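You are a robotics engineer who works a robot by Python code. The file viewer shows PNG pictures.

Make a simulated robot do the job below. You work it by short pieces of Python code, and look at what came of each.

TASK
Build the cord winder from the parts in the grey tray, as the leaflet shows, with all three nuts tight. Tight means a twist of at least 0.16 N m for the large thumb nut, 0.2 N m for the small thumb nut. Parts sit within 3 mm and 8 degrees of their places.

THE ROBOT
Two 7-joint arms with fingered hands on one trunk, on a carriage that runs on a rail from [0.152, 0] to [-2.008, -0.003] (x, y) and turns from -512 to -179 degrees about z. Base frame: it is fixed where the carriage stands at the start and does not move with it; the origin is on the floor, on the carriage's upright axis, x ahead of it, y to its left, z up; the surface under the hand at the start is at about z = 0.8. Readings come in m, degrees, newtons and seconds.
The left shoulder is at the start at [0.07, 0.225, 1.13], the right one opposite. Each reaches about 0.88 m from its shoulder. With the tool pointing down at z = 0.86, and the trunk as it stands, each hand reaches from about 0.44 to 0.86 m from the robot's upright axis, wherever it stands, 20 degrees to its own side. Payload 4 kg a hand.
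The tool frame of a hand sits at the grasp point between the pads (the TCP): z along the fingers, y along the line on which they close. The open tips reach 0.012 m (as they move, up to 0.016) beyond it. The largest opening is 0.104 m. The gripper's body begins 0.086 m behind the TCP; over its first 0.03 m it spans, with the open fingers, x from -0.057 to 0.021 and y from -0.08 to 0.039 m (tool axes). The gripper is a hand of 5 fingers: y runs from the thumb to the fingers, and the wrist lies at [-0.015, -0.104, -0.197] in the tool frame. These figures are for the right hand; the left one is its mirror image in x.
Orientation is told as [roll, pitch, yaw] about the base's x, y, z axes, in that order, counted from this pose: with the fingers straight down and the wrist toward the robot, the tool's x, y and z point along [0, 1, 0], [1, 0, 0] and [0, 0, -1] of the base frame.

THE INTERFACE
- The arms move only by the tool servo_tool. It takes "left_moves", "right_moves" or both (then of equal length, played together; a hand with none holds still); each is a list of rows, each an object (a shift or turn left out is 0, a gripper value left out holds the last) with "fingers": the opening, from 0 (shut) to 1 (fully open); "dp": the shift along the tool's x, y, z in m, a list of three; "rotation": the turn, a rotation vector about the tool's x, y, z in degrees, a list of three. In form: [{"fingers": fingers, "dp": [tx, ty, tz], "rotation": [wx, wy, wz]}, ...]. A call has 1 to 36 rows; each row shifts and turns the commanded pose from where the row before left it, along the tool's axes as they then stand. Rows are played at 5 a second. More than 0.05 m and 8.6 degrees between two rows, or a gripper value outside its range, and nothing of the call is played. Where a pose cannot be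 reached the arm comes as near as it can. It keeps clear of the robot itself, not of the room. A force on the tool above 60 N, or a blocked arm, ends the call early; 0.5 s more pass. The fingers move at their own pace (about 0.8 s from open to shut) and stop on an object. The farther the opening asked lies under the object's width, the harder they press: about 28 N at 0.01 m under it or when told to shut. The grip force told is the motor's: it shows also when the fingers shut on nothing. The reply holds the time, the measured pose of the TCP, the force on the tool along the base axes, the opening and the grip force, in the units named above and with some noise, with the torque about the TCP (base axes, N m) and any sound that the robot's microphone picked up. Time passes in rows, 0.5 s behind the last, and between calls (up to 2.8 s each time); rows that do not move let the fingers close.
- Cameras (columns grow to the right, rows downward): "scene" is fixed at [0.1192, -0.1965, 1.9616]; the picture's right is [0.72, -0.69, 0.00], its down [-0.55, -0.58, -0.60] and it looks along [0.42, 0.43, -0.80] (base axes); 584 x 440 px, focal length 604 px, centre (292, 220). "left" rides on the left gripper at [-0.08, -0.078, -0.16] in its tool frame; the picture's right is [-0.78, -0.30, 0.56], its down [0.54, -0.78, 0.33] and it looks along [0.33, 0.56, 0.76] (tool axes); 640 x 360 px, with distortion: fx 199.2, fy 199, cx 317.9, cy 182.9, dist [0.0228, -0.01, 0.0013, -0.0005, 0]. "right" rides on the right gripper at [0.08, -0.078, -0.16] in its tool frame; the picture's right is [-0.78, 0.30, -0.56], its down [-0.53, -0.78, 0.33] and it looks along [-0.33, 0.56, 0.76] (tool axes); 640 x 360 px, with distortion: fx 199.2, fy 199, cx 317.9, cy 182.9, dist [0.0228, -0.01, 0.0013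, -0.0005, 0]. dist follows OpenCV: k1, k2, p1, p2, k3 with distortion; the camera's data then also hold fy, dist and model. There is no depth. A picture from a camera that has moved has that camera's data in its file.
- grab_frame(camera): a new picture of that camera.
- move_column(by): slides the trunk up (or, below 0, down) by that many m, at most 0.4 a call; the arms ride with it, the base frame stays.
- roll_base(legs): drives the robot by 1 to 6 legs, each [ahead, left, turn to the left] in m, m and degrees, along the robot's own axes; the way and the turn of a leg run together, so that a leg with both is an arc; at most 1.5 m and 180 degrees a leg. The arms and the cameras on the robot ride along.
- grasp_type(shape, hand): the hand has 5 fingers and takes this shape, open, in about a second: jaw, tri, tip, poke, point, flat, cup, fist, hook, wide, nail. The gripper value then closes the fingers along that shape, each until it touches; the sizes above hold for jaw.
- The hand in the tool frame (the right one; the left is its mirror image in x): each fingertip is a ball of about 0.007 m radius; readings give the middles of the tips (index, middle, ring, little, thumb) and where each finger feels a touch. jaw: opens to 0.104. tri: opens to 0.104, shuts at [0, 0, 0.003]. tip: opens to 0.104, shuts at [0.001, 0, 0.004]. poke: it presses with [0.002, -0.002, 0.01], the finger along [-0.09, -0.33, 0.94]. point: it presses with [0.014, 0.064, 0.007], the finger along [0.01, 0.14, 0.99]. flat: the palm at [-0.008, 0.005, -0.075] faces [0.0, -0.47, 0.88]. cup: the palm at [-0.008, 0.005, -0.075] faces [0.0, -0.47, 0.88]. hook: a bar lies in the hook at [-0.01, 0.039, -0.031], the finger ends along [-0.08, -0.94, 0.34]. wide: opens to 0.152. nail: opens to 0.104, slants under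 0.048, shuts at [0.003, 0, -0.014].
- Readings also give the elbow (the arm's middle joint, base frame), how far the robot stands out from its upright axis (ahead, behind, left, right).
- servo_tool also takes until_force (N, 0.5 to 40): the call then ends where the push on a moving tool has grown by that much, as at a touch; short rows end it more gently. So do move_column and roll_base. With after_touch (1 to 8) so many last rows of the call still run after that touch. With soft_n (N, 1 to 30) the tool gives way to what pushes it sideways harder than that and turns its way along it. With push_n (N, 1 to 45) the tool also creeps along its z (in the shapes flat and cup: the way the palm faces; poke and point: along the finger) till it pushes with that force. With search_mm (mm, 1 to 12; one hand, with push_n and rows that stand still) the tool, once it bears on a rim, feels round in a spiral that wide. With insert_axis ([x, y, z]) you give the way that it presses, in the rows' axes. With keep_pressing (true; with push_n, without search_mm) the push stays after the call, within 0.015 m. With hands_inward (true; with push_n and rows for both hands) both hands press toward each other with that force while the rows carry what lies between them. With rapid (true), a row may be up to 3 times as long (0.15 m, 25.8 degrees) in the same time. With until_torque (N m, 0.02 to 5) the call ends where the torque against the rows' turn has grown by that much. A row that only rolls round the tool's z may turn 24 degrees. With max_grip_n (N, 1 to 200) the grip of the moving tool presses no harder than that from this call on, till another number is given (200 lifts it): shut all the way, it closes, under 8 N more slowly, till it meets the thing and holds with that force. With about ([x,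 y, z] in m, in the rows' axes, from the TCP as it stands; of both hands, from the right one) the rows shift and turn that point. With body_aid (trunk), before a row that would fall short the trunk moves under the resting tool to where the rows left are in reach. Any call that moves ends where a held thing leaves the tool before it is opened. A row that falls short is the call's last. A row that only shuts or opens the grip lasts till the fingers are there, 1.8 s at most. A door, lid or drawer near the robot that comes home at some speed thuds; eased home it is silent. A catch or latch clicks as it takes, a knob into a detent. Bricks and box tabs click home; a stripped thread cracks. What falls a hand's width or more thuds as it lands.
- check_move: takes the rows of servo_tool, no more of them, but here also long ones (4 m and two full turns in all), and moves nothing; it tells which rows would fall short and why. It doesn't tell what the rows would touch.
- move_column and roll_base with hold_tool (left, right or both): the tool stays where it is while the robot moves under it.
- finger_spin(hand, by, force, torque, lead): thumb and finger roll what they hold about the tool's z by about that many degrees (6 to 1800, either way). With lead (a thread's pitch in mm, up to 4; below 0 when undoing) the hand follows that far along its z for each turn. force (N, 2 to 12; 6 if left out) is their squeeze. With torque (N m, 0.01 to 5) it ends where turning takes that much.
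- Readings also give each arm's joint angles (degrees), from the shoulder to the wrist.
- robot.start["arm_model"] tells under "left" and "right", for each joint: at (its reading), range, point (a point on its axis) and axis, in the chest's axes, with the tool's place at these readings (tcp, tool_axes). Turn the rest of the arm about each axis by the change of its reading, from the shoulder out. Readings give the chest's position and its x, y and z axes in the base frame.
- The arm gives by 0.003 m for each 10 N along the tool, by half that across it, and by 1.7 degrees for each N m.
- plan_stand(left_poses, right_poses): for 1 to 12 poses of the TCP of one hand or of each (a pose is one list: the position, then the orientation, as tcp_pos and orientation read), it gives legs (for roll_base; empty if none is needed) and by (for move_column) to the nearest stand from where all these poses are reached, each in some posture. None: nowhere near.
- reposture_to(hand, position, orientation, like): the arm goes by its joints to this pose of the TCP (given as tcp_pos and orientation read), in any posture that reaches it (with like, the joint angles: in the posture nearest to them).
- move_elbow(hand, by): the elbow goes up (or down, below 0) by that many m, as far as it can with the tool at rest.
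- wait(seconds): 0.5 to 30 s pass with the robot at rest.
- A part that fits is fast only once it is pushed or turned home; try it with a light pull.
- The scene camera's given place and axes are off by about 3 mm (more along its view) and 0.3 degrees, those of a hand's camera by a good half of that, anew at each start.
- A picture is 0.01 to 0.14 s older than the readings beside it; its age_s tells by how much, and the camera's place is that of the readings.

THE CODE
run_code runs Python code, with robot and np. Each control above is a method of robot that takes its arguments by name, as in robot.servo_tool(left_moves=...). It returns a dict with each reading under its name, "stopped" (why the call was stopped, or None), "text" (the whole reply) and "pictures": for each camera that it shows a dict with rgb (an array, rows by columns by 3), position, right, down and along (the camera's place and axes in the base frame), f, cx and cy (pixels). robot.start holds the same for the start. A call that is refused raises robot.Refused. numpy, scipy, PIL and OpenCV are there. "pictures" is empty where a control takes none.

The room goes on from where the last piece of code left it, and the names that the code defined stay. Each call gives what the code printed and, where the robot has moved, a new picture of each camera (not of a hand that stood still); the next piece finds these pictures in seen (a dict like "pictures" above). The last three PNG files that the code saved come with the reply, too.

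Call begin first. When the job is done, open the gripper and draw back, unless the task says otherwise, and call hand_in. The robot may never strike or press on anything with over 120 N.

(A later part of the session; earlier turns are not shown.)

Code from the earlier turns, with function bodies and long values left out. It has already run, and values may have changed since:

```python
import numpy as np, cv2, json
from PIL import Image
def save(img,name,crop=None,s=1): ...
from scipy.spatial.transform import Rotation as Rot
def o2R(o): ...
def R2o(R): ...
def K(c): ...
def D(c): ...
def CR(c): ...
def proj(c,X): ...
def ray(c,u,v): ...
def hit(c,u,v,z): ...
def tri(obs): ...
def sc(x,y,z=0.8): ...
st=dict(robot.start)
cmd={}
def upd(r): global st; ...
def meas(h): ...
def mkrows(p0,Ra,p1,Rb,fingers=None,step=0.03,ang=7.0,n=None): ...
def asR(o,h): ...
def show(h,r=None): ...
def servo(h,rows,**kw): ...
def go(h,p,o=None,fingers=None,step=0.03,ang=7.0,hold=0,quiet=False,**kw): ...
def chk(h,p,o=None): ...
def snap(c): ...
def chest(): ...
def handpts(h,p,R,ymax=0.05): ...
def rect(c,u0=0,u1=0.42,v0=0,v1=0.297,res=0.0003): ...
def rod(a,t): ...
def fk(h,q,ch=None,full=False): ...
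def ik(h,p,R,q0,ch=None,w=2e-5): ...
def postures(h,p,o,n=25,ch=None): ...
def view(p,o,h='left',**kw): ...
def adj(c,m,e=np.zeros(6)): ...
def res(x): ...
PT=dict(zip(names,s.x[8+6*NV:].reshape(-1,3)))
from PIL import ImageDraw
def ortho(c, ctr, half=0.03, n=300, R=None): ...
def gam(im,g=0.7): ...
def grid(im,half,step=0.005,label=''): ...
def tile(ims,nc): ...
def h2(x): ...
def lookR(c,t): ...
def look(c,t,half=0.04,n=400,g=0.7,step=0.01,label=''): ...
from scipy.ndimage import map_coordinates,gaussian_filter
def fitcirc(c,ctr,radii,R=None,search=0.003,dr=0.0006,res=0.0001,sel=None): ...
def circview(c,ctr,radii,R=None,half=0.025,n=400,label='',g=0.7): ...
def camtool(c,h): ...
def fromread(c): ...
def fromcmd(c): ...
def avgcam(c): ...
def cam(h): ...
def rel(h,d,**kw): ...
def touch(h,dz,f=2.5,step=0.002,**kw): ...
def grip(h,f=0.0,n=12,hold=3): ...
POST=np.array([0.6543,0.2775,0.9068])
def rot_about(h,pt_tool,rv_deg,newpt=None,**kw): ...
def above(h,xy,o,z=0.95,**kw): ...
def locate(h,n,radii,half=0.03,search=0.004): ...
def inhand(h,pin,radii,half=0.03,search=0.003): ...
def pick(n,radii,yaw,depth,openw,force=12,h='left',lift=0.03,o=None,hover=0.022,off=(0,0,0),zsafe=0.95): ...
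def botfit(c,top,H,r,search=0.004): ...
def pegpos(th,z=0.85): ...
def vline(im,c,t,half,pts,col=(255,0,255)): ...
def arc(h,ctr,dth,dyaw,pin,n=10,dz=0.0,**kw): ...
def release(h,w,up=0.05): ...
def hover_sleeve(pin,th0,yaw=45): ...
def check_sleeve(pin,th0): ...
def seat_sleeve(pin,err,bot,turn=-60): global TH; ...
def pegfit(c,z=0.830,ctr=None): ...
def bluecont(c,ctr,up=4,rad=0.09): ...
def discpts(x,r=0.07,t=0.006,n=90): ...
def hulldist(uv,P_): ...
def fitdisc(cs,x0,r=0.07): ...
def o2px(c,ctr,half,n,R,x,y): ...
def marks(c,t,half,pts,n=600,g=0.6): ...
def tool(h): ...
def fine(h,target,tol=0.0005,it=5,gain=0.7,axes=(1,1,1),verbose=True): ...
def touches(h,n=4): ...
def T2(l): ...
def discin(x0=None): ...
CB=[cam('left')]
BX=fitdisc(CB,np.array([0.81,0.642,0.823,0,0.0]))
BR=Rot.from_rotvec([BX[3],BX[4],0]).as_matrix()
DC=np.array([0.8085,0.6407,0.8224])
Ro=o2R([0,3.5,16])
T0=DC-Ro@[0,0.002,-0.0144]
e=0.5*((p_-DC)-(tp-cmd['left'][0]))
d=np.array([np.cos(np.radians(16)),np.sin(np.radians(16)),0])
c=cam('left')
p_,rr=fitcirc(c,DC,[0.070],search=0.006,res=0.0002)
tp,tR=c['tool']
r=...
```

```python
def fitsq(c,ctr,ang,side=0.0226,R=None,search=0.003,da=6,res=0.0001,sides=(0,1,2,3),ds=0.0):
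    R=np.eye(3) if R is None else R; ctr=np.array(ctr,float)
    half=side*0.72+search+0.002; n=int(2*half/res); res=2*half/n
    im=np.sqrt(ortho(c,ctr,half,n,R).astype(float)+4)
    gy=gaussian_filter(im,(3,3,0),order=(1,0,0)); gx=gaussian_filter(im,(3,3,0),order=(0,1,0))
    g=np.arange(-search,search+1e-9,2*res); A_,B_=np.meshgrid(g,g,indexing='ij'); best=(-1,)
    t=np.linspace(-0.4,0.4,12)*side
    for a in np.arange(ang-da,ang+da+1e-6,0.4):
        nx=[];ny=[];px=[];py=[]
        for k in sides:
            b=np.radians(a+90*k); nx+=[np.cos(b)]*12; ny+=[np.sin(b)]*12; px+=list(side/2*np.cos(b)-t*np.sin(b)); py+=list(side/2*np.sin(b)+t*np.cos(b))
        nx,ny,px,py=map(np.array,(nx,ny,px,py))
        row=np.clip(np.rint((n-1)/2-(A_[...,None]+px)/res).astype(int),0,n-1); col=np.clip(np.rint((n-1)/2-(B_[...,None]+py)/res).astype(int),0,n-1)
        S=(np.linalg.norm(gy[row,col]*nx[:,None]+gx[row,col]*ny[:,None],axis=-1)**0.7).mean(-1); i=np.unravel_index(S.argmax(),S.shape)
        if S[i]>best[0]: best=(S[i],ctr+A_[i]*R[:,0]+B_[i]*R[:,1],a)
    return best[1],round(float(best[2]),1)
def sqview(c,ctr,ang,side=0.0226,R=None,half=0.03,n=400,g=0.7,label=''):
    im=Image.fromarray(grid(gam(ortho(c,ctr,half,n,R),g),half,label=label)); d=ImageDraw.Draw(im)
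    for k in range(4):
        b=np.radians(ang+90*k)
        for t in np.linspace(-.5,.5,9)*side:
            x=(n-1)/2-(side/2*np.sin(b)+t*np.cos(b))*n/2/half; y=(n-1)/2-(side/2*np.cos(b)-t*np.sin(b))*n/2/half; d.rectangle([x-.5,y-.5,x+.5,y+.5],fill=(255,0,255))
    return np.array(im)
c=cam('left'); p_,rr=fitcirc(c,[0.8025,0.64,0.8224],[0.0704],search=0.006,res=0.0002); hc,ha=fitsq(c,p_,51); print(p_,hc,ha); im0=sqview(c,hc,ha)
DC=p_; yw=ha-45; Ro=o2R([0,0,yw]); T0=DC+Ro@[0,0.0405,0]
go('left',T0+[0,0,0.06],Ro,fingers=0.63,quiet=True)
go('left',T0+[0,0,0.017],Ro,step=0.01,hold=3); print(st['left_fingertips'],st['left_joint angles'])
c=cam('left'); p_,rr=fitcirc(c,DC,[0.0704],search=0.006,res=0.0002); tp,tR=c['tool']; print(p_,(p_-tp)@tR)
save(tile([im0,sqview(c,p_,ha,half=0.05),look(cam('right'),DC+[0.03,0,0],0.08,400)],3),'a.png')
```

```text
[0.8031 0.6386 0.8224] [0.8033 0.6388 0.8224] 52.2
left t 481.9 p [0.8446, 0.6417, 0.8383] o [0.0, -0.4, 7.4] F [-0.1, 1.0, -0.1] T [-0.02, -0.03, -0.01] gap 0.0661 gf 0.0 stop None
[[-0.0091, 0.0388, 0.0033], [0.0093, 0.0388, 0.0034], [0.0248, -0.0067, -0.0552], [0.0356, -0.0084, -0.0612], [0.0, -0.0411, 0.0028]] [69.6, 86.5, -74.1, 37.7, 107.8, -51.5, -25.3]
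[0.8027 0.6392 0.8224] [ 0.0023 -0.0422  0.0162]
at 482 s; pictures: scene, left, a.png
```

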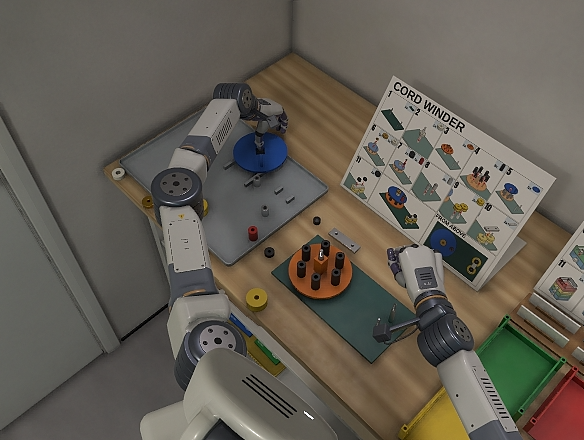

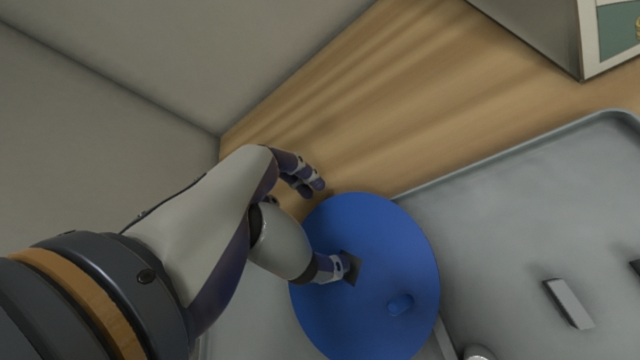

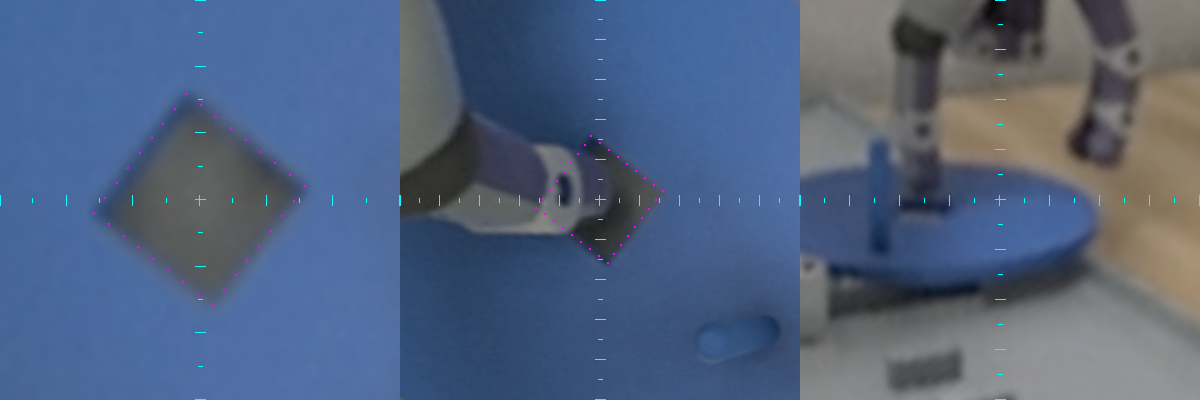

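```python
rel('left',Ro@[0.0017,-0.0006,0],quiet=True)
r=touch('left',0.0180,f=3,step=0.002)
if not r['stopped']:
    for f in (0.58,0.54,0.50,0.3):
        r=servo('left',[{'fingers':f}]+[{}]*2,max_grip_n=18); print(f,r['left_finger_gap'],r['left_finger_force'],r['left_ft_force'],(np.array(r['left_fingertips'])[[0,1,4]]*1000).round(1).tolist(),r.get('left_touch'))
    touches('left',2)
c=cam('left'); p_,rr=fitcirc(c,DC,[0.0704],search=0.006,res=0.0002); tp,tR=c['tool']; dpin=(p_-tp)@tR; print(p_,dpin)
save(tile([sqview(c,p_,ha,half=0.05,n=600),look(cam('right'),DC+[0.02,0,0],0.1,600)],2),'a.png')
```

```text
left t 484.6 p [0.8434, 0.6445, 0.8213] o [0.0, -0.2, 7.5] F [-0.4, -0.4, -0.3] T [-0.01, -0.01, 0.01] gap 0.0661 gf 0.1 stop None
0.58 0.0597 0.1 [0.6, -0.6, -0.9] [[-9.4, 36.9, 4.4], [9.1, 37.4, 4.2], [0.4, -38.8, 2.8]] None
0.54 0.0563 0.1 [-0.5, -0.2, -0.2] [[-9.2, 34.6, 3.5], [8.4, 34.9, 4.6], [0.0, -35.6, 2.3]] None
0.5 0.0529 1.9 [0.2, -0.1, 0.7] [[-9.4, 33.4, 3.7], [8.8, 33.7, 3.9], [0.5, -34.2, 3.1]] [[-0.0085, 0.0282, 0.0045], [0.0089, 0.0277, 0.0038], None, None, [0.001, -0.0292, 0.0034]]
0.3 0.0481 17.7 [0.9, 0.1, 0.7] [[-9.0, 33.3, 3.8], [8.6, 32.7, 4.5], [-0.4, -31.7, 3.2]] [[-0.0089, 0.028, 0.0038], [0.0089, 0.028, 0.0043], None, None, [0.0001, -0.0286, 0.0027]]
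touch {0: [-8.7, 28.4, 3.9], 1: [9.0, 27.7, 4.4], 4: [0.4, -28.3, 3.2]} tips [[-9.0, 33.3, 3.8], [8.6, 32.7, 4.5], [-0.4, -31.7, 3.2]]
[0.8049 0.6404 0.8224] [ 0.0017 -0.0403 -0.0025]
at 490 s; pictures: scene, left, a.png
```

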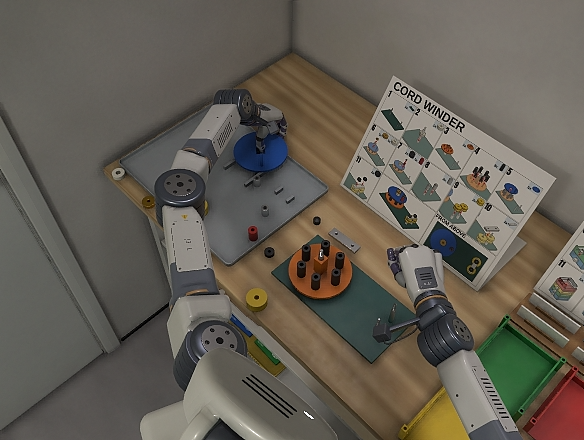

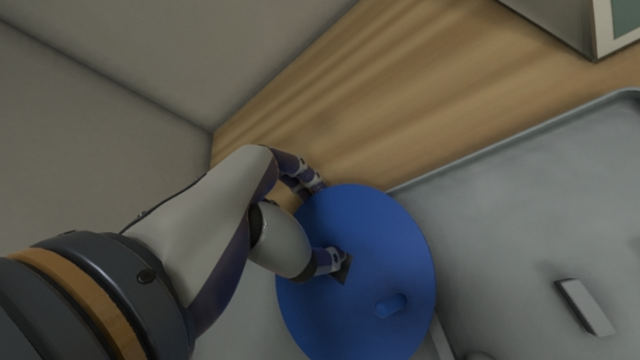

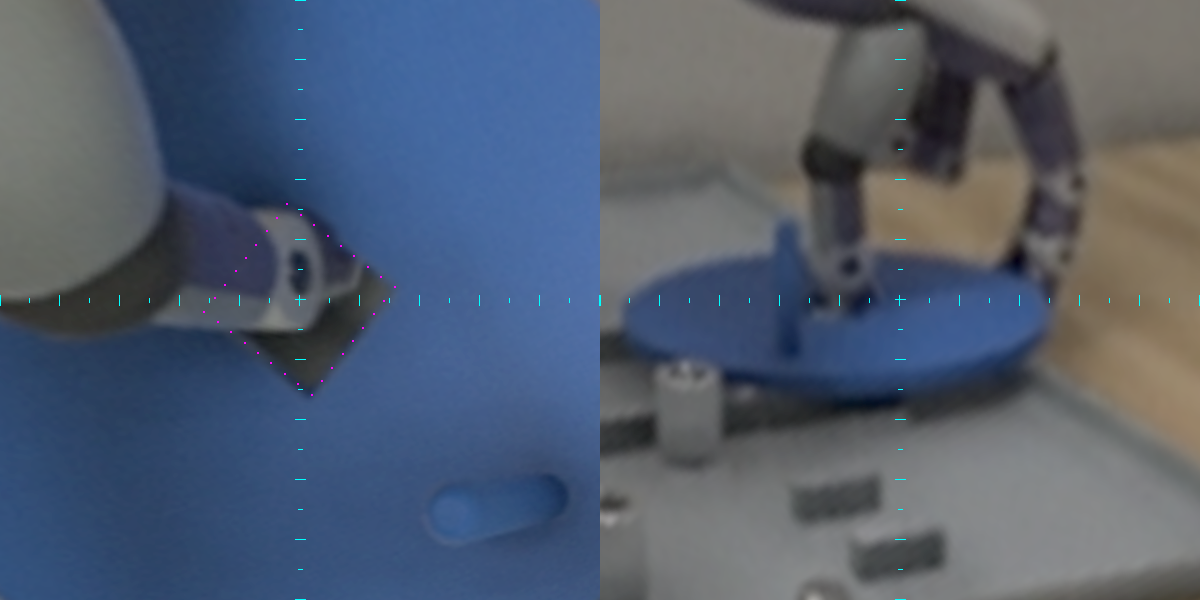

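```python
r=rel('left',[0,0,0.013],step=0.002,hold=3); touches('left',2); c,p_,rr=discin()
r=upd(robot.wait(seconds=8)); show('left'); touches('left',2); c,p_,rr=discin()
x=fitdisc([c],np.r_[p_,0,0])
save(tile([sqview(c,p_,ha,half=0.09,n=600),look(cam('right'),DC+[0.02,0,0],0.1,600)],2),'a.png')
```

```text
left t 492.2 p [0.8448, 0.6433, 0.8353] o [0.1, -0.4, 7.3] F [-0.5, -0.2, -0.7] T [0.01, -0.07, -0.04] gap 0.048 gf 18.4 stop None
touch {0: [-9.2, 28.0, 3.8], 1: [8.6, 27.8, 3.6], 4: [0.4, -28.1, 3.6]} tips [[-9.0, 33.3, 3.8], [8.6, 32.7, 4.5], [-0.4, -31.7, 3.2]]
disc in tool [  1.5 -40.4  -2.5] [0.0706]
left t 501.2 p [0.8448, 0.6432, 0.8352] o [0.1, -0.4, 7.3] F [0.2, 0.7, -1.2] T [-0.01, -0.04, 0.01] gap 0.0477 gf 17.6 stop None
touch {0: [-8.2, 28.5, 4.1], 1: [8.0, 28.0, 3.3], 4: [-0.1, -27.8, 3.1]} tips [[-7.6, 31.1, 3.9], [8.6, 32.7, 4.5], [-0.4, -31.7, 3.2]]
disc in tool [  2.3 -40.7  -2.5] [0.0706]
disc [0.8034 0.6403 0.8371] [-0.3092  0.0143] med res 0.31
at 502 s; pictures: scene, left, a.png
```

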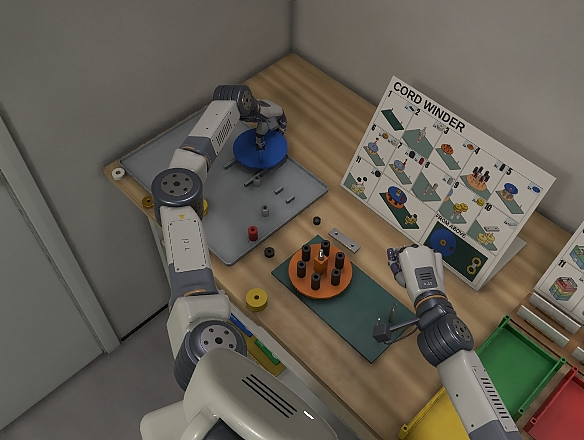

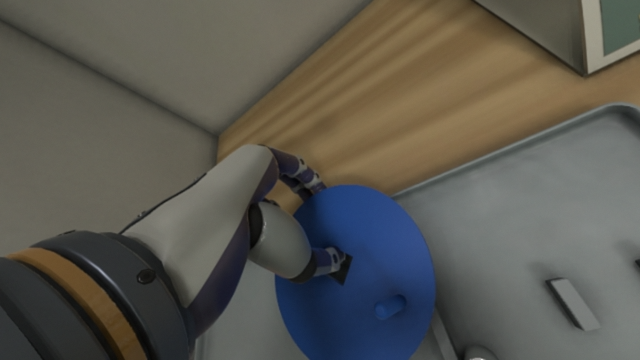

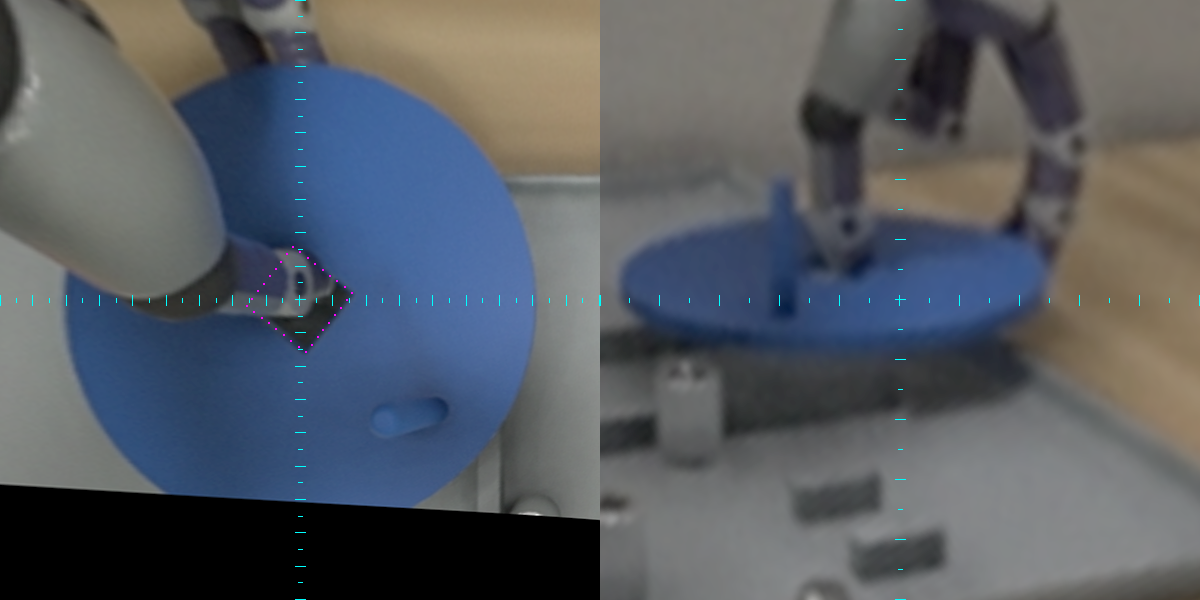

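```python
dpin=np.array([0.002,-0.0405,-0.0025])
go('left',[0.83,0.63,0.93],step=0.012,quiet=True)
Ro=o2R([0,0,-43.4]); hp=np.array([0.001,-0.0465,0.0005]); T1=np.r_[POST[:2],0.935]-Ro@hp
print(chk('left',T1,Ro))
go('left',[0.76,0.42,0.94],[0,0,-20],step=0.02,ang=4,quiet=True)
c=cam('left'); print('hub',fitsq(c,np.r_[POST[:2],0.876],1.5,side=0.022),pegfit(c)); c,p_,rr=discin()
go('left',T1,Ro,step=0.015,ang=4,hold=2); print(st['left_joint angles']); touches('left',1)
c,p_,rr=discin(); cr=cam('right')
save(tile([sqview(c,p_,1.5,half=0.05,n=600),look(cr,POST,0.1,600)],2),'a.png')
```

```text
every row is in reach
left fingertips at the last pose, as now bent (base frame): [[0.706, 0.214, 0.93], [0.719, 0.226, 0.93], [0.703, 0.264, 0.999], [0.71, 0.273, 1.004], [0.666, 0.265, 0.931]]
sleeves [[30.5159, 0.0428], [29.3209, 0.0445], [30.4314, 0.045], [32.2327, 0.0458], [28.1486, 0.0385], [32.422, 0.0424]]
hub (array([0.6549, 0.2761, 0.876 ]), 1.5) 30.47365272255179
disc in tool [  1.3 -40.7  -2.5] [0.0704]
left t 510.4 p [0.6875, 0.243, 0.9341] o [0.0, -0.4, -43.3] F [0.2, -0.7, -1.2] T [-0.02, -0.06, -0.02] gap 0.0473 gf 18.3 stop None
[80.5, 104.0, -69.9, 121.2, 99.7, -60.7, -3.3]
touch {0: [-7.0, 28.0, 4.2], 1: [8.1, 28.3, 4.1], 4: [0.3, -27.4, 2.5]} tips [[-8.8, 32.2, 3.0], [9.1, 31.7, 4.3], [-1.1, -31.9, 3.3]]
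disc in tool [  1.2 -40.8  -2.5] [0.0706]
at 511 s; pictures: scene, left, a.png
```

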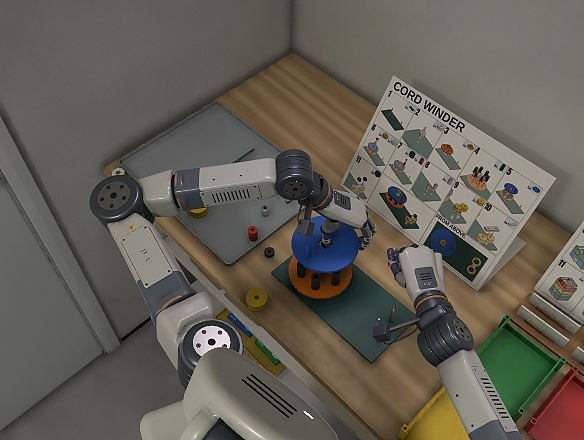

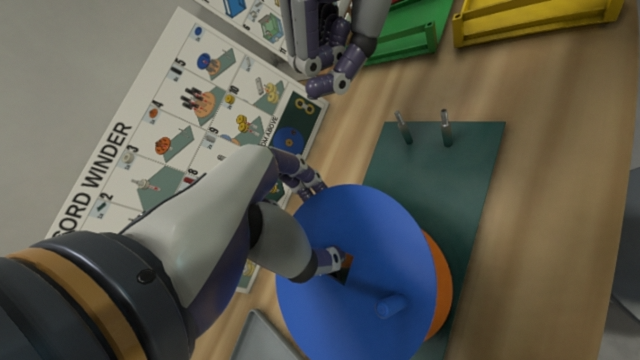

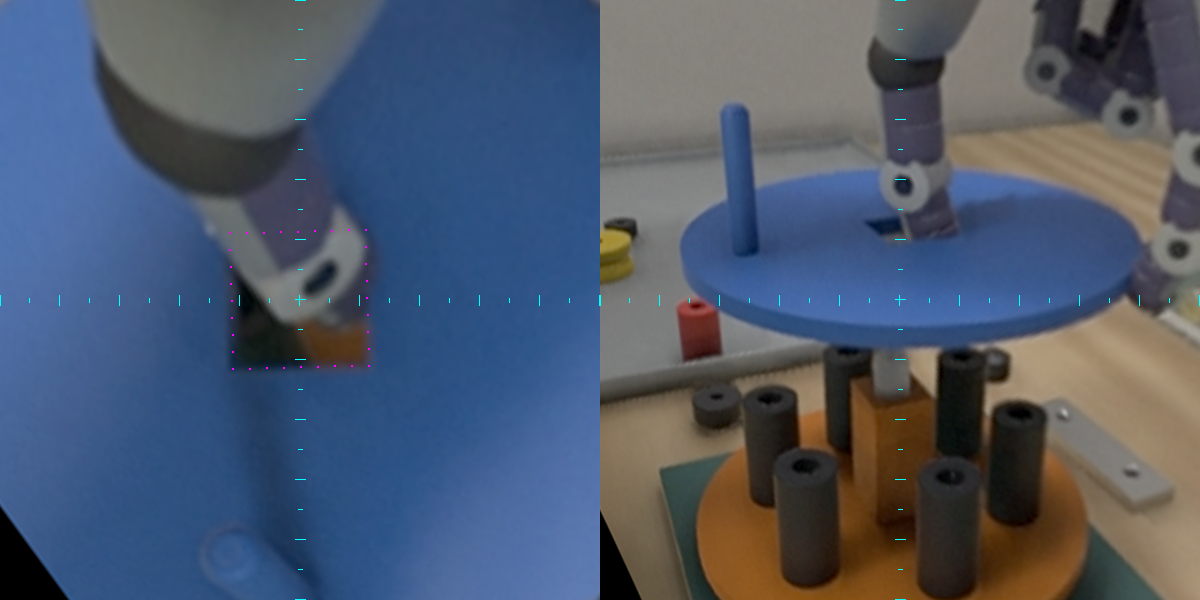

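```python
print(p_,c['tool'][0]+c['tool'][1]@hp)
w=cmd['left'][0]+cmd['left'][1]@hp
Ro=o2R([0,8,-43.4]); w2=np.r_[w[:2]+[-0.0003,0.0006],0.922]
go('left',w2-Ro@hp,Ro,step=0.004,ang=2,hold=2)
c=cam('left'); print('hp',c['tool'][0]+c['tool'][1]@hp)
r=touch('left',0.024,f=2.5,step=0.002); touches('left',1)
c=cam('left'); tp,tR=c['tool']; print('hp',tp+tR@hp); cr=cam('right')
save(tile([look(c,tp+tR@dpin,0.035,600),look(cr,POST-[0,0,0.02],0.085,600)],2),'a.png')
```

```text
[0.6589 0.2713 0.9351] [0.6547 0.2751 0.932 ]
left t 512.4 p [0.6887, 0.2428, 0.9146] o [0.4, 7.9, -43.1] F [1.2, -1.0, -0.7] T [-0.01, -0.06, 0.02] gap 0.0473 gf 17.8 stop None
hp [0.6553 0.2749 0.9203]
left t 515.3 p [0.6883, 0.2425, 0.8902] o [0.3, 7.8, -43.2] F [-0.2, -0.4, -1.5] T [-0.02, -0.03, 0.01] gap 0.0473 gf 17.7 stop None
touch {0: [-8.9, 28.2, 4.0], 1: [7.9, 28.3, 4.2], 4: [-0.7, -27.6, 2.6]} tips [[-8.8, 32.2, 3.0], [9.1, 31.7, 4.3], [-1.1, -31.9, 3.3]]
hp [0.6558 0.275  0.8959]
at 516 s; pictures: scene, left, a.png
```

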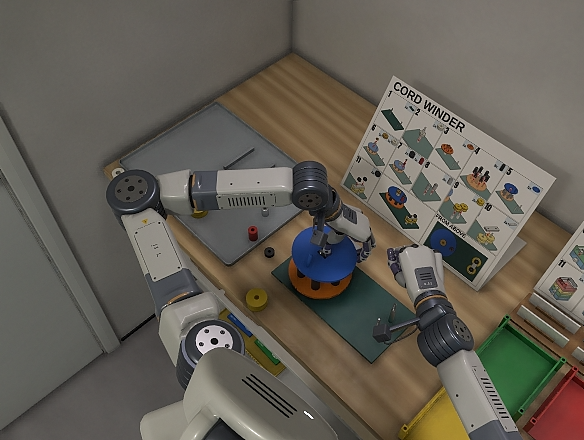

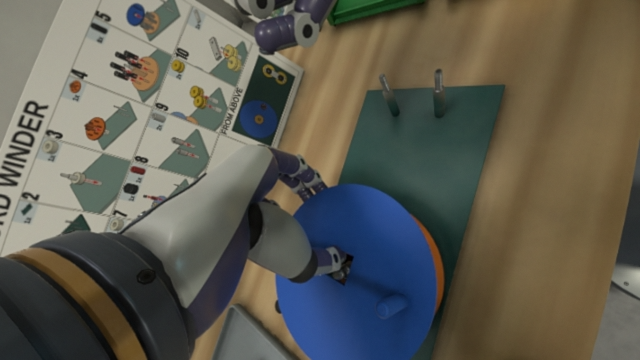

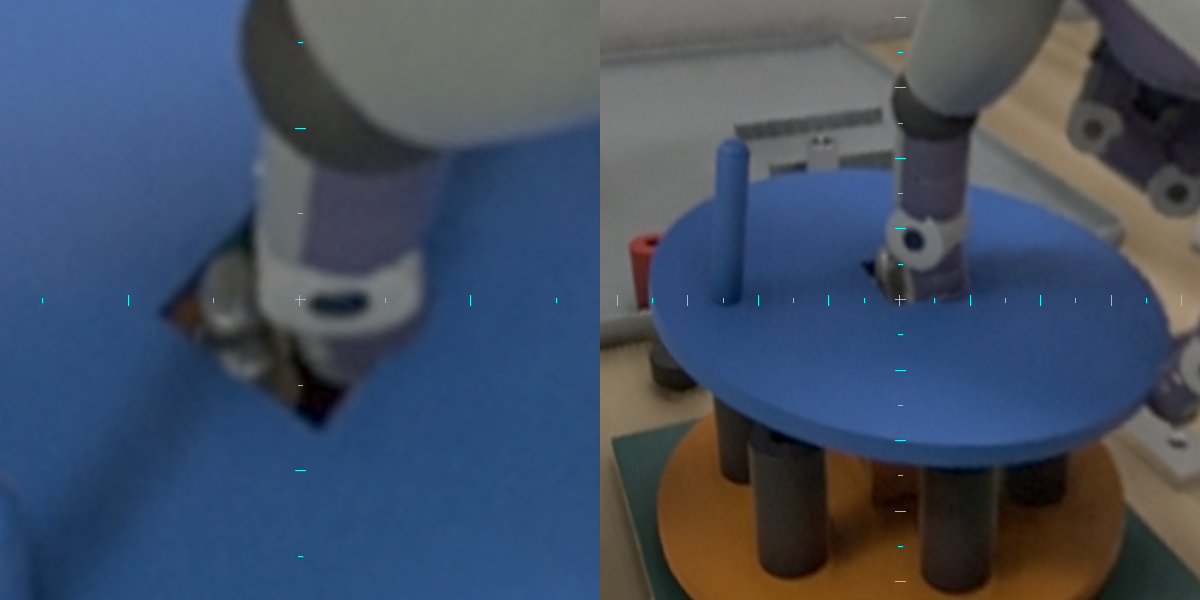

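```python
r=touch('left',0.014,f=2.5,step=0.001); touches('left',1)
c=cam('left'); tp,tR=c['tool']; print('hp',tp+tR@hp); cr=cam('right')
save(tile([look(c,tp+tR@dpin,0.035,600),look(cr,POST-[0,0,0.02],0.085,600)],2),'a.png')
```

```text
left t 518.0 p [0.6888, 0.2435, 0.8848] o [0.3, 7.9, -43.2] F [2.8, -1.1, -0.3] T [0.04, 0.05, 0.0] gap 0.0474 gf 18.2 stop stopped in row 8 (left hand): the force on the tool changed by as much as was asked; the commanded pose now lies on the row's line, as far along as the tool got
touch {0: [-8.3, 27.8, 3.8], 1: [8.2, 27.8, 4.3], 4: [-1.0, -28.4, 3.3]} tips [[-8.1, 32.0, 4.0], [8.9, 32.1, 4.8], [-1.4, -32.0, 2.9]]
hp [0.6563 0.2758 0.8912]
at 518 s; pictures: scene, left, a.png
```

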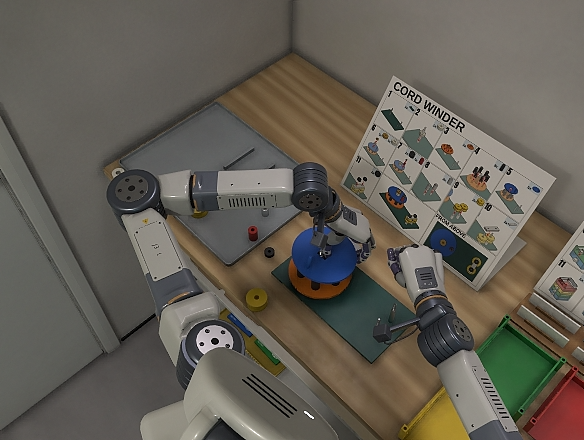

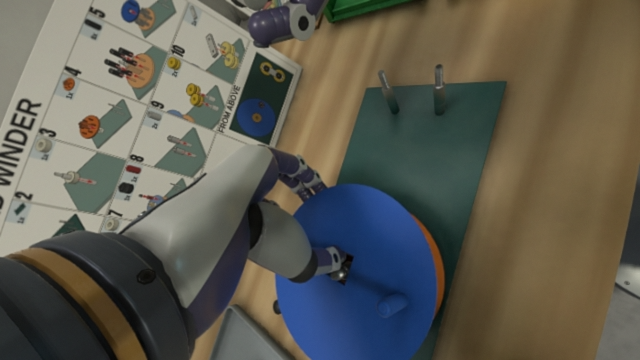

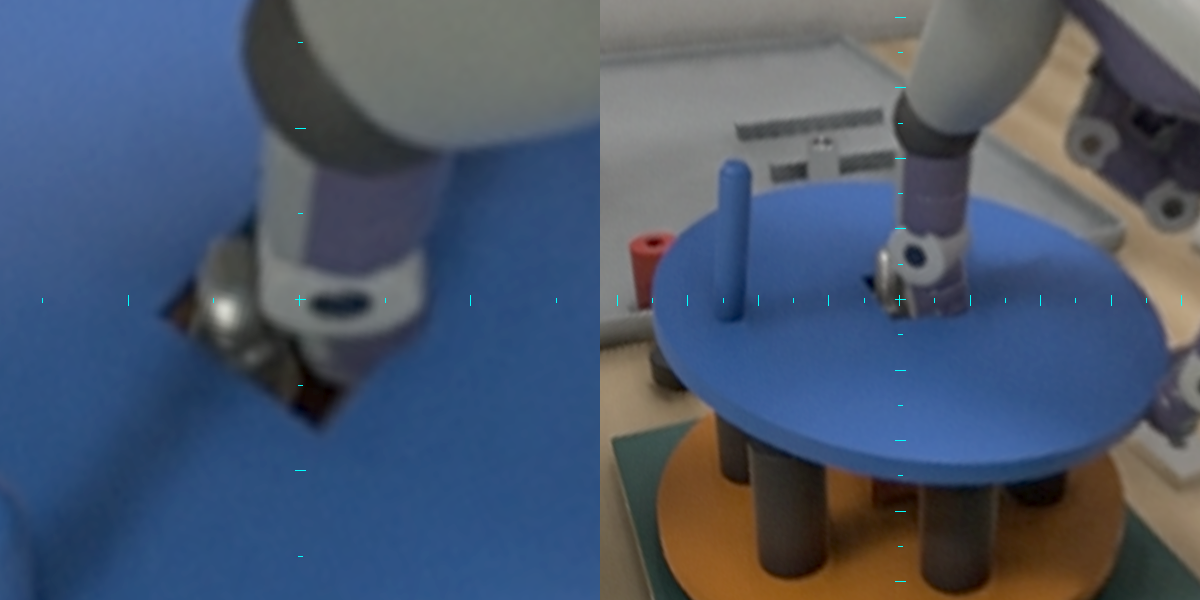

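```python
r=go('left',cmd['left'][0]+cmd['left'][1]@[0,0.002,0],fingers=0.56,hold=3); print(r['text'][-300:]); print(r.get('left_touch'))
cr=cam('right'); im1=look(cr,POST-[0,0,0.03],0.085,600)
r=rel('left',[0,0,0.04],step=0.005,until_force=4,hold=0)
go('left',[0.67,0.30,0.96],[0,0,0],hold=3)
c=cam('left'); cr=cam('right')
x=fitdisc([c],np.r_[POST[:2],0.88,0,0]); 
save(tile([grid(gam(ortho(c,np.r_[POST[:2],0.878],0.08,600)),0.08,0.01),look(cr,POST-[0,0,0.03],0.085,600)],2),'a.png')
```

```text
left t 519.7 p [0.6914, 0.2406, 0.8842] o [0.3, 8.0, -43.2] F [2.3, -2.5, 1.8] T [0.1, 0.06, 0.01] gap 0.0568 gf 0.0 stop None
about the tool's z of: [180.0, -90.0]
trunk travel left (down, up): [-0.56, 0.38]
robot x, y, heading: [0.1467, 0.0007, -22.1]
stands out: [0.531, 2.249, 0.628, 1.014]
chest position: [0.1507, -0.0005, 1.0645]
chest axes: [[0.9265, -0.3762, -0.0004], [0.3762, 0.9265, 0.0002], [0.0003, -0.0004, 1.0]]
[None, None, None, None, [-0.0007, -0.0492, -0.0119]]
left t 521.8 p [0.6891, 0.2427, 0.9231] o [0.3, 7.9, -43.2] F [-0.2, -0.2, 0.2] T [0.02, 0.0, 0.0] gap 0.0579 gf 0.1 stop None
left t 523.9 p [0.6684, 0.2995, 0.9594] o [0.0, 0.1, -0.3] F [0.4, 0.4, -0.1] T [-0.02, -0.03, -0.02] gap 0.0579 gf 0.1 stop None
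disc [0.6601 0.273  0.882 ] [3.8034 7.0061] med res 0.39
at 524 s; pictures: scene, left, a.png
```

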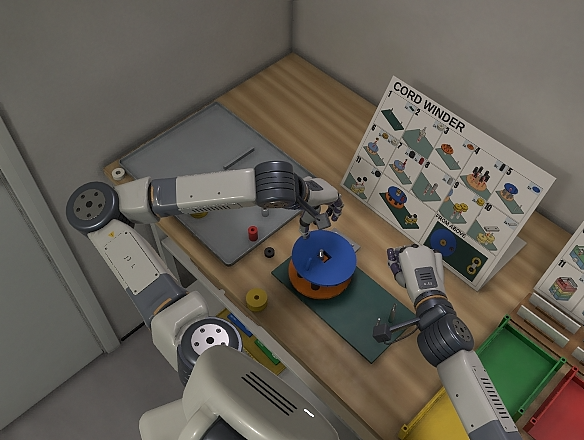

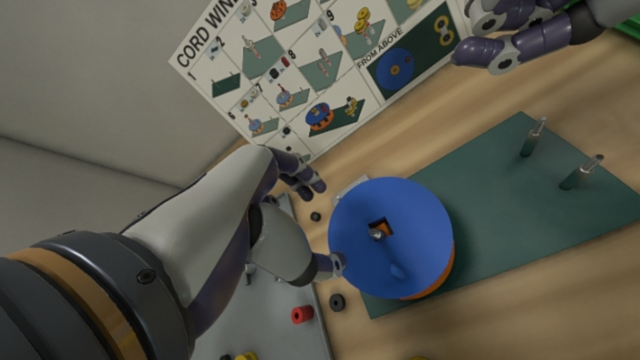

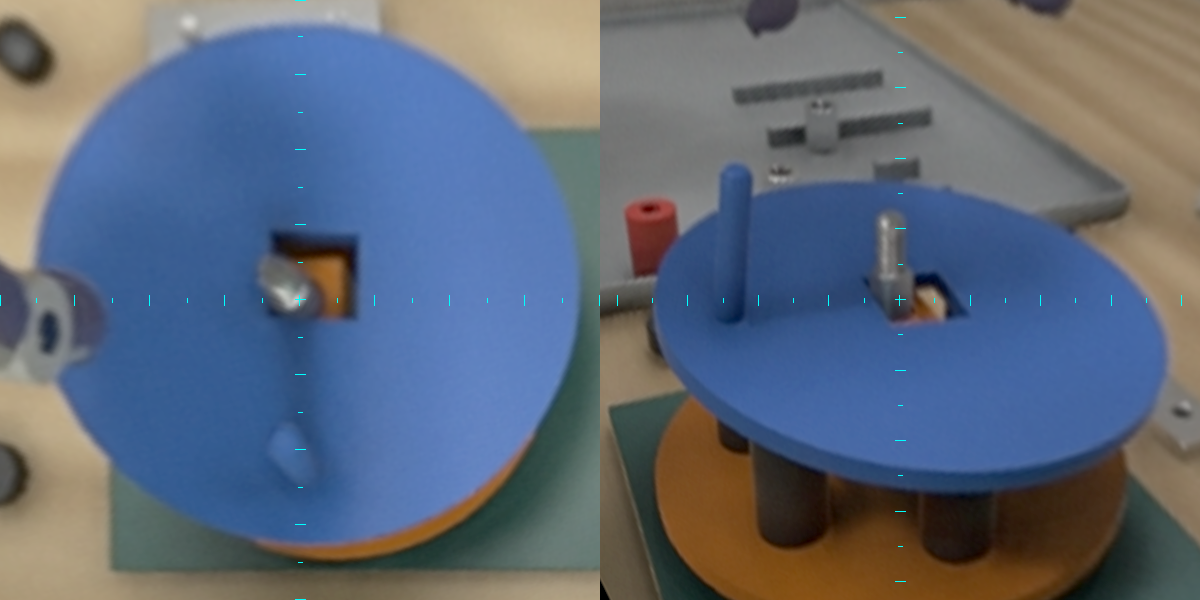

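```python
BX=x; BR=Rot.from_rotvec([BX[3],BX[4],0]).as_matrix(); hc,ha=fitsq(c,BX[:3],0,R=BR); print(hc,ha)
ob,rr=fitcirc(c,np.r_[POST[:2],0.830],[0.0703],search=0.003,res=0.0002,sel=lambda t:(t>160)&(t<250)); print(ob)
r=upd(robot.grasp_type(shape='poke',hand='left')); print(r['left_fingertips'],r['left_finger_gap'])
a=np.radians(-39); dr_=np.array([np.cos(a),np.sin(a),0]); Ro=o2R([0,0,-39])
r=go('left',np.r_[BX[:2],0.95]+0.085*dr_,Ro,hold=2); print(r['left_fingertips'])
tipi=np.array(r['left_fingertips'][0])
T0=np.r_[BX[:2],0.868]+0.085*dr_-Ro@tipi
go('left',T0+[0,0,0.025],Ro,step=0.01,hold=2)
c=cam('left'); cr=cam('right')
save(tile([look(c,np.r_[BX[:2],0.875]+0.05*dr_,0.085,600),look(cr,POST+[0.03,-0.02,-0.01],0.1,600)],2),'a.png')
```

```text
[0.6597 0.2732 0.882 ] -0.8
[0.6535 0.2769 0.83  ]
[[-0.0016, 0.0026, 0.0037], [0.0084, -0.0042, -0.042], [0.0249, -0.0066, -0.0495], [0.0385, -0.0088, -0.0549], [-0.0128, -0.001, -0.0372]] 0.0
left t 527.6 p [0.7251, 0.2176, 0.9508] o [-0.1, 0.1, -39.3] F [-0.1, 0.7, 0.1] T [0.03, 0.01, -0.04] gap 0.0 gf 0.1 stop None
[[-0.0031, 0.0003, 0.0027], [0.0095, -0.004, -0.0463], [0.0253, -0.0073, -0.0551], [0.0365, -0.0072, -0.0619], [-0.0059, -0.0047, -0.0409]]
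left t 529.2 p [0.7276, 0.222, 0.8955] o [-0.1, 0.1, -39.3] F [0.2, -0.3, 1.3] T [-0.02, 0.01, -0.03] gap 0.0 gf 0.2 stop None
at 529 s; pictures: scene, left, a.png
```

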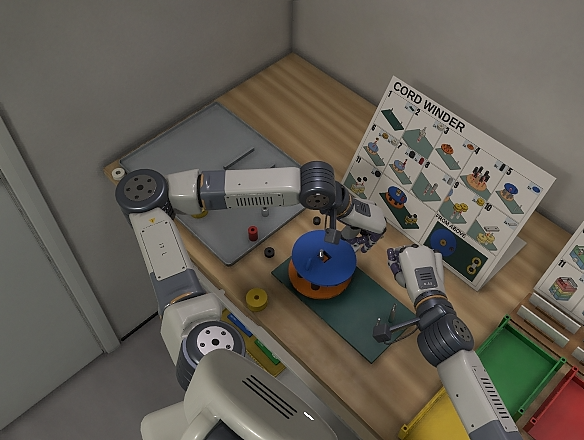

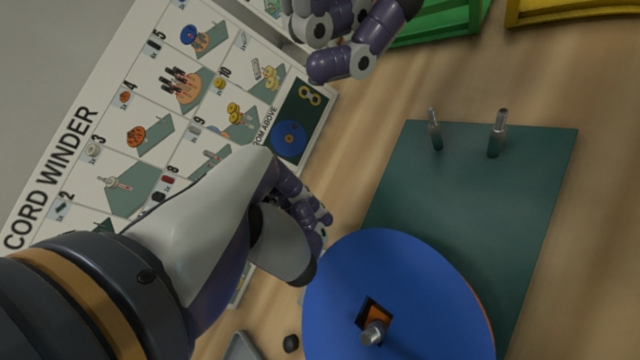

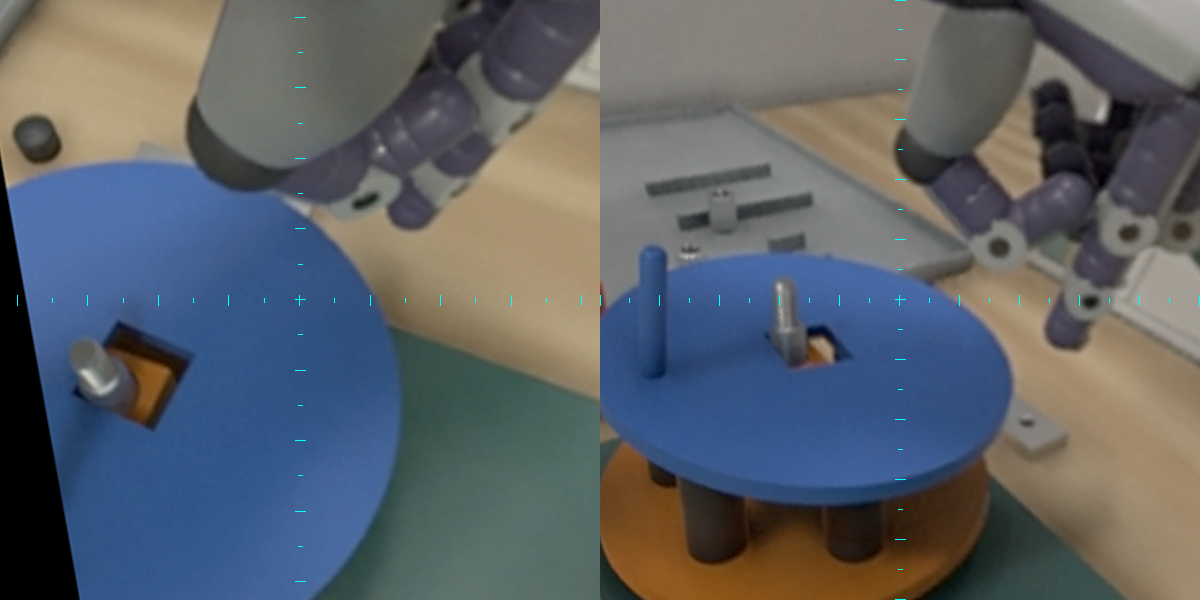

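```python
r=touch('left',0.025,f=3,step=0.004)
r=rel('left',-0.012*dr_,step=0.001,until_force=2.5); print(r.get('left_touch'))
c=cam('left'); cr=cam('right')
save(tile([grid(gam(ortho(c,np.r_[POST[:2],0.878],0.04,600)),0.04,0.005),look(cr,POST+[0.0,-0.0,-0.03],0.1,600)],2),'a.png')
```

```text
left t 531.1 p [0.728, 0.2209, 0.8707] o [-0.1, 0.1, -39.3] F [0.1, -1.3, -0.8] T [0.0, -0.01, 0.0] gap 0.0 gf 0.1 stop None
left t 533.8 p [0.7174, 0.2303, 0.8711] o [0.0, 0.1, -39.2] F [0.7, -0.7, 0.6] T [0.01, -0.02, 0.0] gap 0.0 gf 0.0 stop None
[[-0.0026, -0.0048, 0.0016], None, None, None, None]
at 534 s; pictures: scene, left, a.png
```

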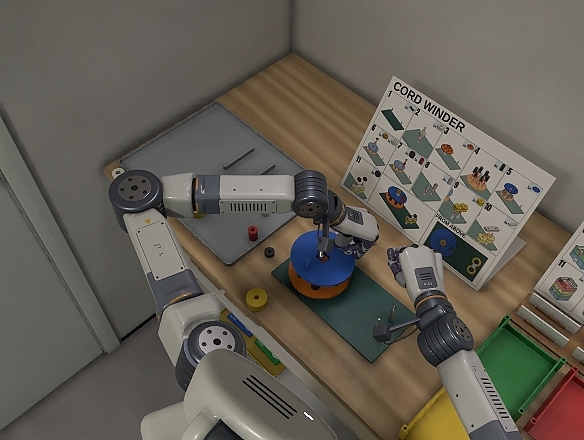

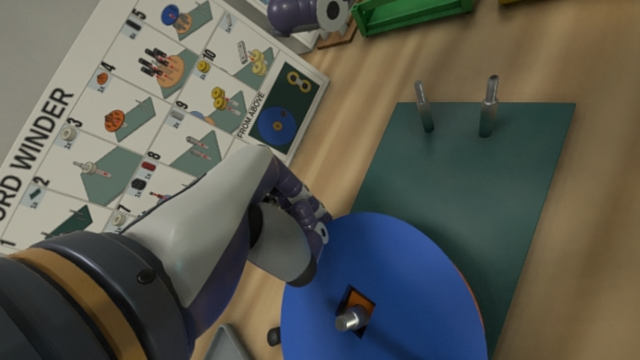

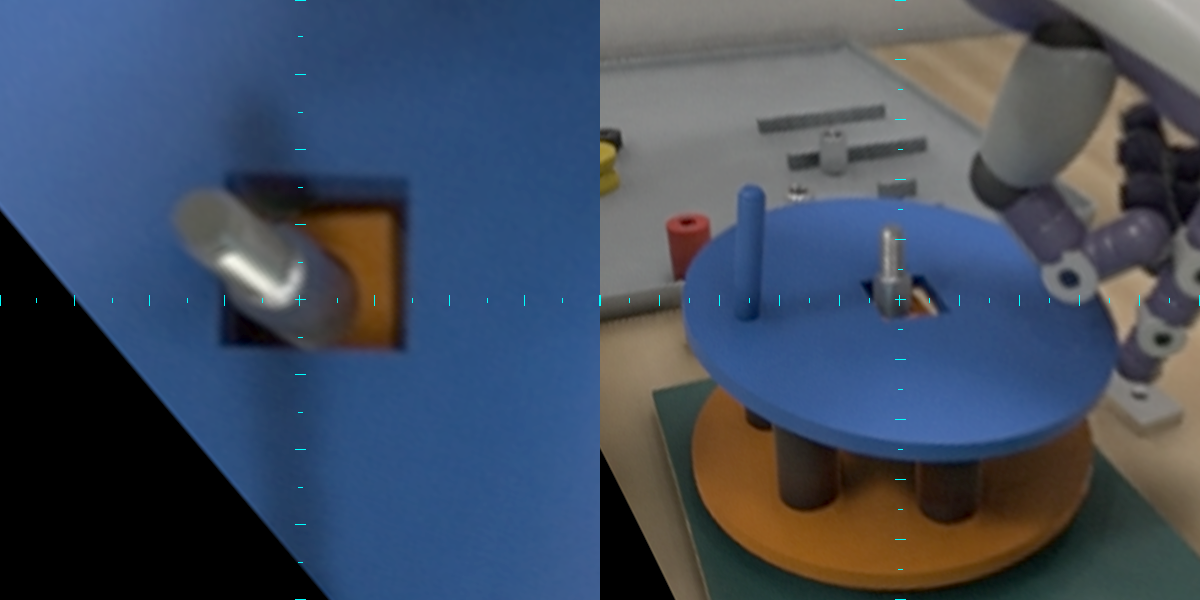

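```python
a=np.radians(-30); d2=np.array([np.cos(a),np.sin(a),0])
r=rel('left',-0.005*d2,step=0.0007,until_force=2.5); print(r.get('left_touch'))
c=cam('left'); cr=cam('right')
save(tile([grid(gam(ortho(c,np.r_[POST[:2],0.878],0.04,600)),0.04,0.005),look(cr,POST+[0.0,-0.0,-0.03],0.1,600)],2),'a.png')
```

```text
left t 535.7 p [0.7132, 0.2315, 0.8721] o [-0.1, 0.0, -39.3] F [0.1, -0.3, 0.5] T [-0.02, 0.0, 0.01] gap 0.0 gf 0.1 stop None
[[-0.002, -0.0063, 0.0033], None, None, None, None]
at 536 s; pictures: scene, left, a.png
```

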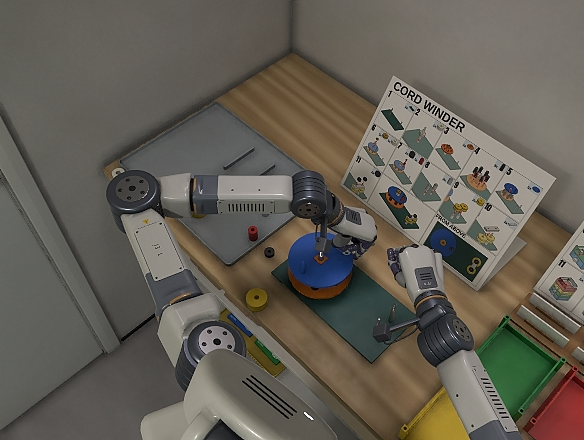

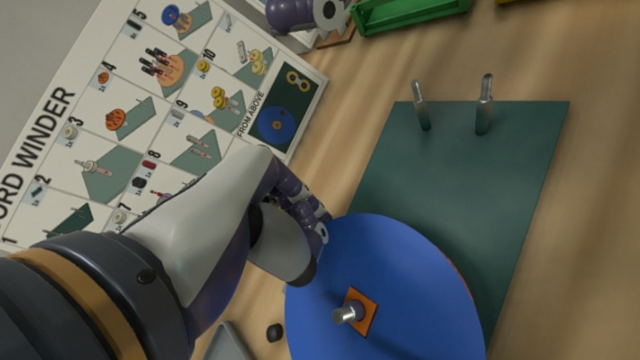

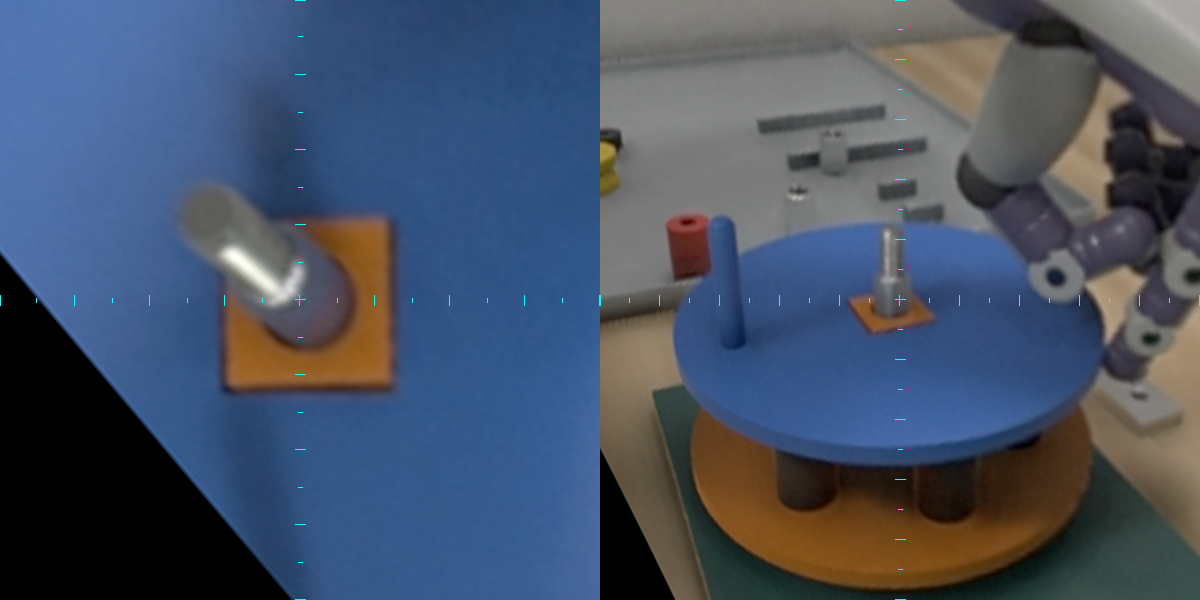

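```python
rel('left',0.008*dr_,step=0.004,quiet=True)
rel('left',[0,0,0.08],step=0.02,quiet=True)
go('left',[0.66,0.36,0.97],[0,0,10],hold=3); c=cam('left'); fitdisc([c],np.r_[POST[:2],0.876,0,0]); im0=grid(gam(ortho(c,np.r_[POST[:2],0.876],0.08,600)),0.08,0.01)
go('left',[0.62,0.55,0.97],[0,0,40])
r=upd(robot.roll_base(legs=[[-0.009,0,22]],hold_tool='both')); print(r['stopped'],r['robot x, y, heading'],r['chest position'])
r=upd(robot.move_column(by=0.06,hold_tool='both')); print(r['stopped'],st['chest position']); show('left'); show('right'); print(cmd['left'][0],cmd['right'][0])
print(st['left_joint angles'],st['right_joint angles'],st['right_elbow'],st['left_elbow'])
go('left',[0.505,0.80,0.90],[0,-8,80],hold=3); print(st['left_joint angles'],st['left_fingertips'])
c=cam('left'); CW=[c]
for z in (0.811,0.814): print(fitcirc(c,np.r_[PT['w2'][:2],z],[0.0063,0.016],search=0.004),fitcirc(c,np.r_[PT['brass'][:2],z],[0.004,0.0168],search=0.004))
save(tile([im0,grid(gam(ortho(c,[0.505,0.80,0.812],0.12,600)),0.12,0.01)],2),'a.png')
```

```text
left t 539.7 p [0.6604, 0.3616, 0.9707] o [-0.3, -0.1, 9.8] F [0.2, -0.7, 0.0] T [0.0, -0.01, -0.02] gap 0.0 gf 0.0 stop None
disc [0.652  0.2773 0.8752] [ 0.211  -3.0965] med res 0.31
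left t 541.6 p [0.6195, 0.5504, 0.9705] o [-0.5, 0.2, 39.8] F [0.9, 0.6, -0.4] T [0.0, 0.0, -0.01] gap 0.0 gf 0.1 stop None
None [0.1385, 0.0023, 0.1] [0.1415, 0.0008, 1.0666]
None [0.142, 0.0009, 1.1249]
left t 546.8 p [0.6228, 0.5488, 0.9695] o [0.1, 0.0, 39.6] F [-0.2, -0.6, -0.4] T [0.03, -0.03, -0.02] gap 0.0 gf 0.1 stop None
right t 546.8 p [0.7204, 0.1293, 0.9642] o [0.1, -45.1, 54.4] F [-0.7, 0.2, 1.0] T [0.03, 0.0, 0.0] gap 0.0 gf 0.1 stop None
[0.62 0.55 0.97] [0.72  0.13  0.965]
[69.6, 92.0, -63.1, 108.1, 61.6, -75.7, 58.6] [65.1, 25.0, -76.1, 102.5, -162.7, 24.1, -128.6] [0.4985, -0.3553, 0.9978] [0.221, 0.5638, 1.135]
left t 549.5 p [0.5096, 0.7982, 0.8992] o [0.1, -8.3, 79.7] F [-0.1, 0.2, -0.5] T [0.01, 0.01, -0.02] gap 0.0 gf 0.1 stop None
[58.8, 100.7, -73.9, 83.9, 51.0, -61.3, 80.7] [[-0.0018, -0.0003, 0.0033], [0.0095, -0.004, -0.0463], [0.0253, -0.0073, -0.0551], [0.0365, -0.0072, -0.0619], [-0.0059, -0.0047, -0.0409]]
(array([0.4987, 0.8423, 0.811 ]), [0.0059, 0.0164]) (array([0.499 , 0.7099, 0.811 ]), [0.0042, 0.017])
(array([0.4996, 0.8404, 0.814 ]), [0.0059, 0.0162]) (array([0.4999, 0.7096, 0.814 ]), [0.0042, 0.0168])
at 550 s; pictures: scene, left, a.png
```

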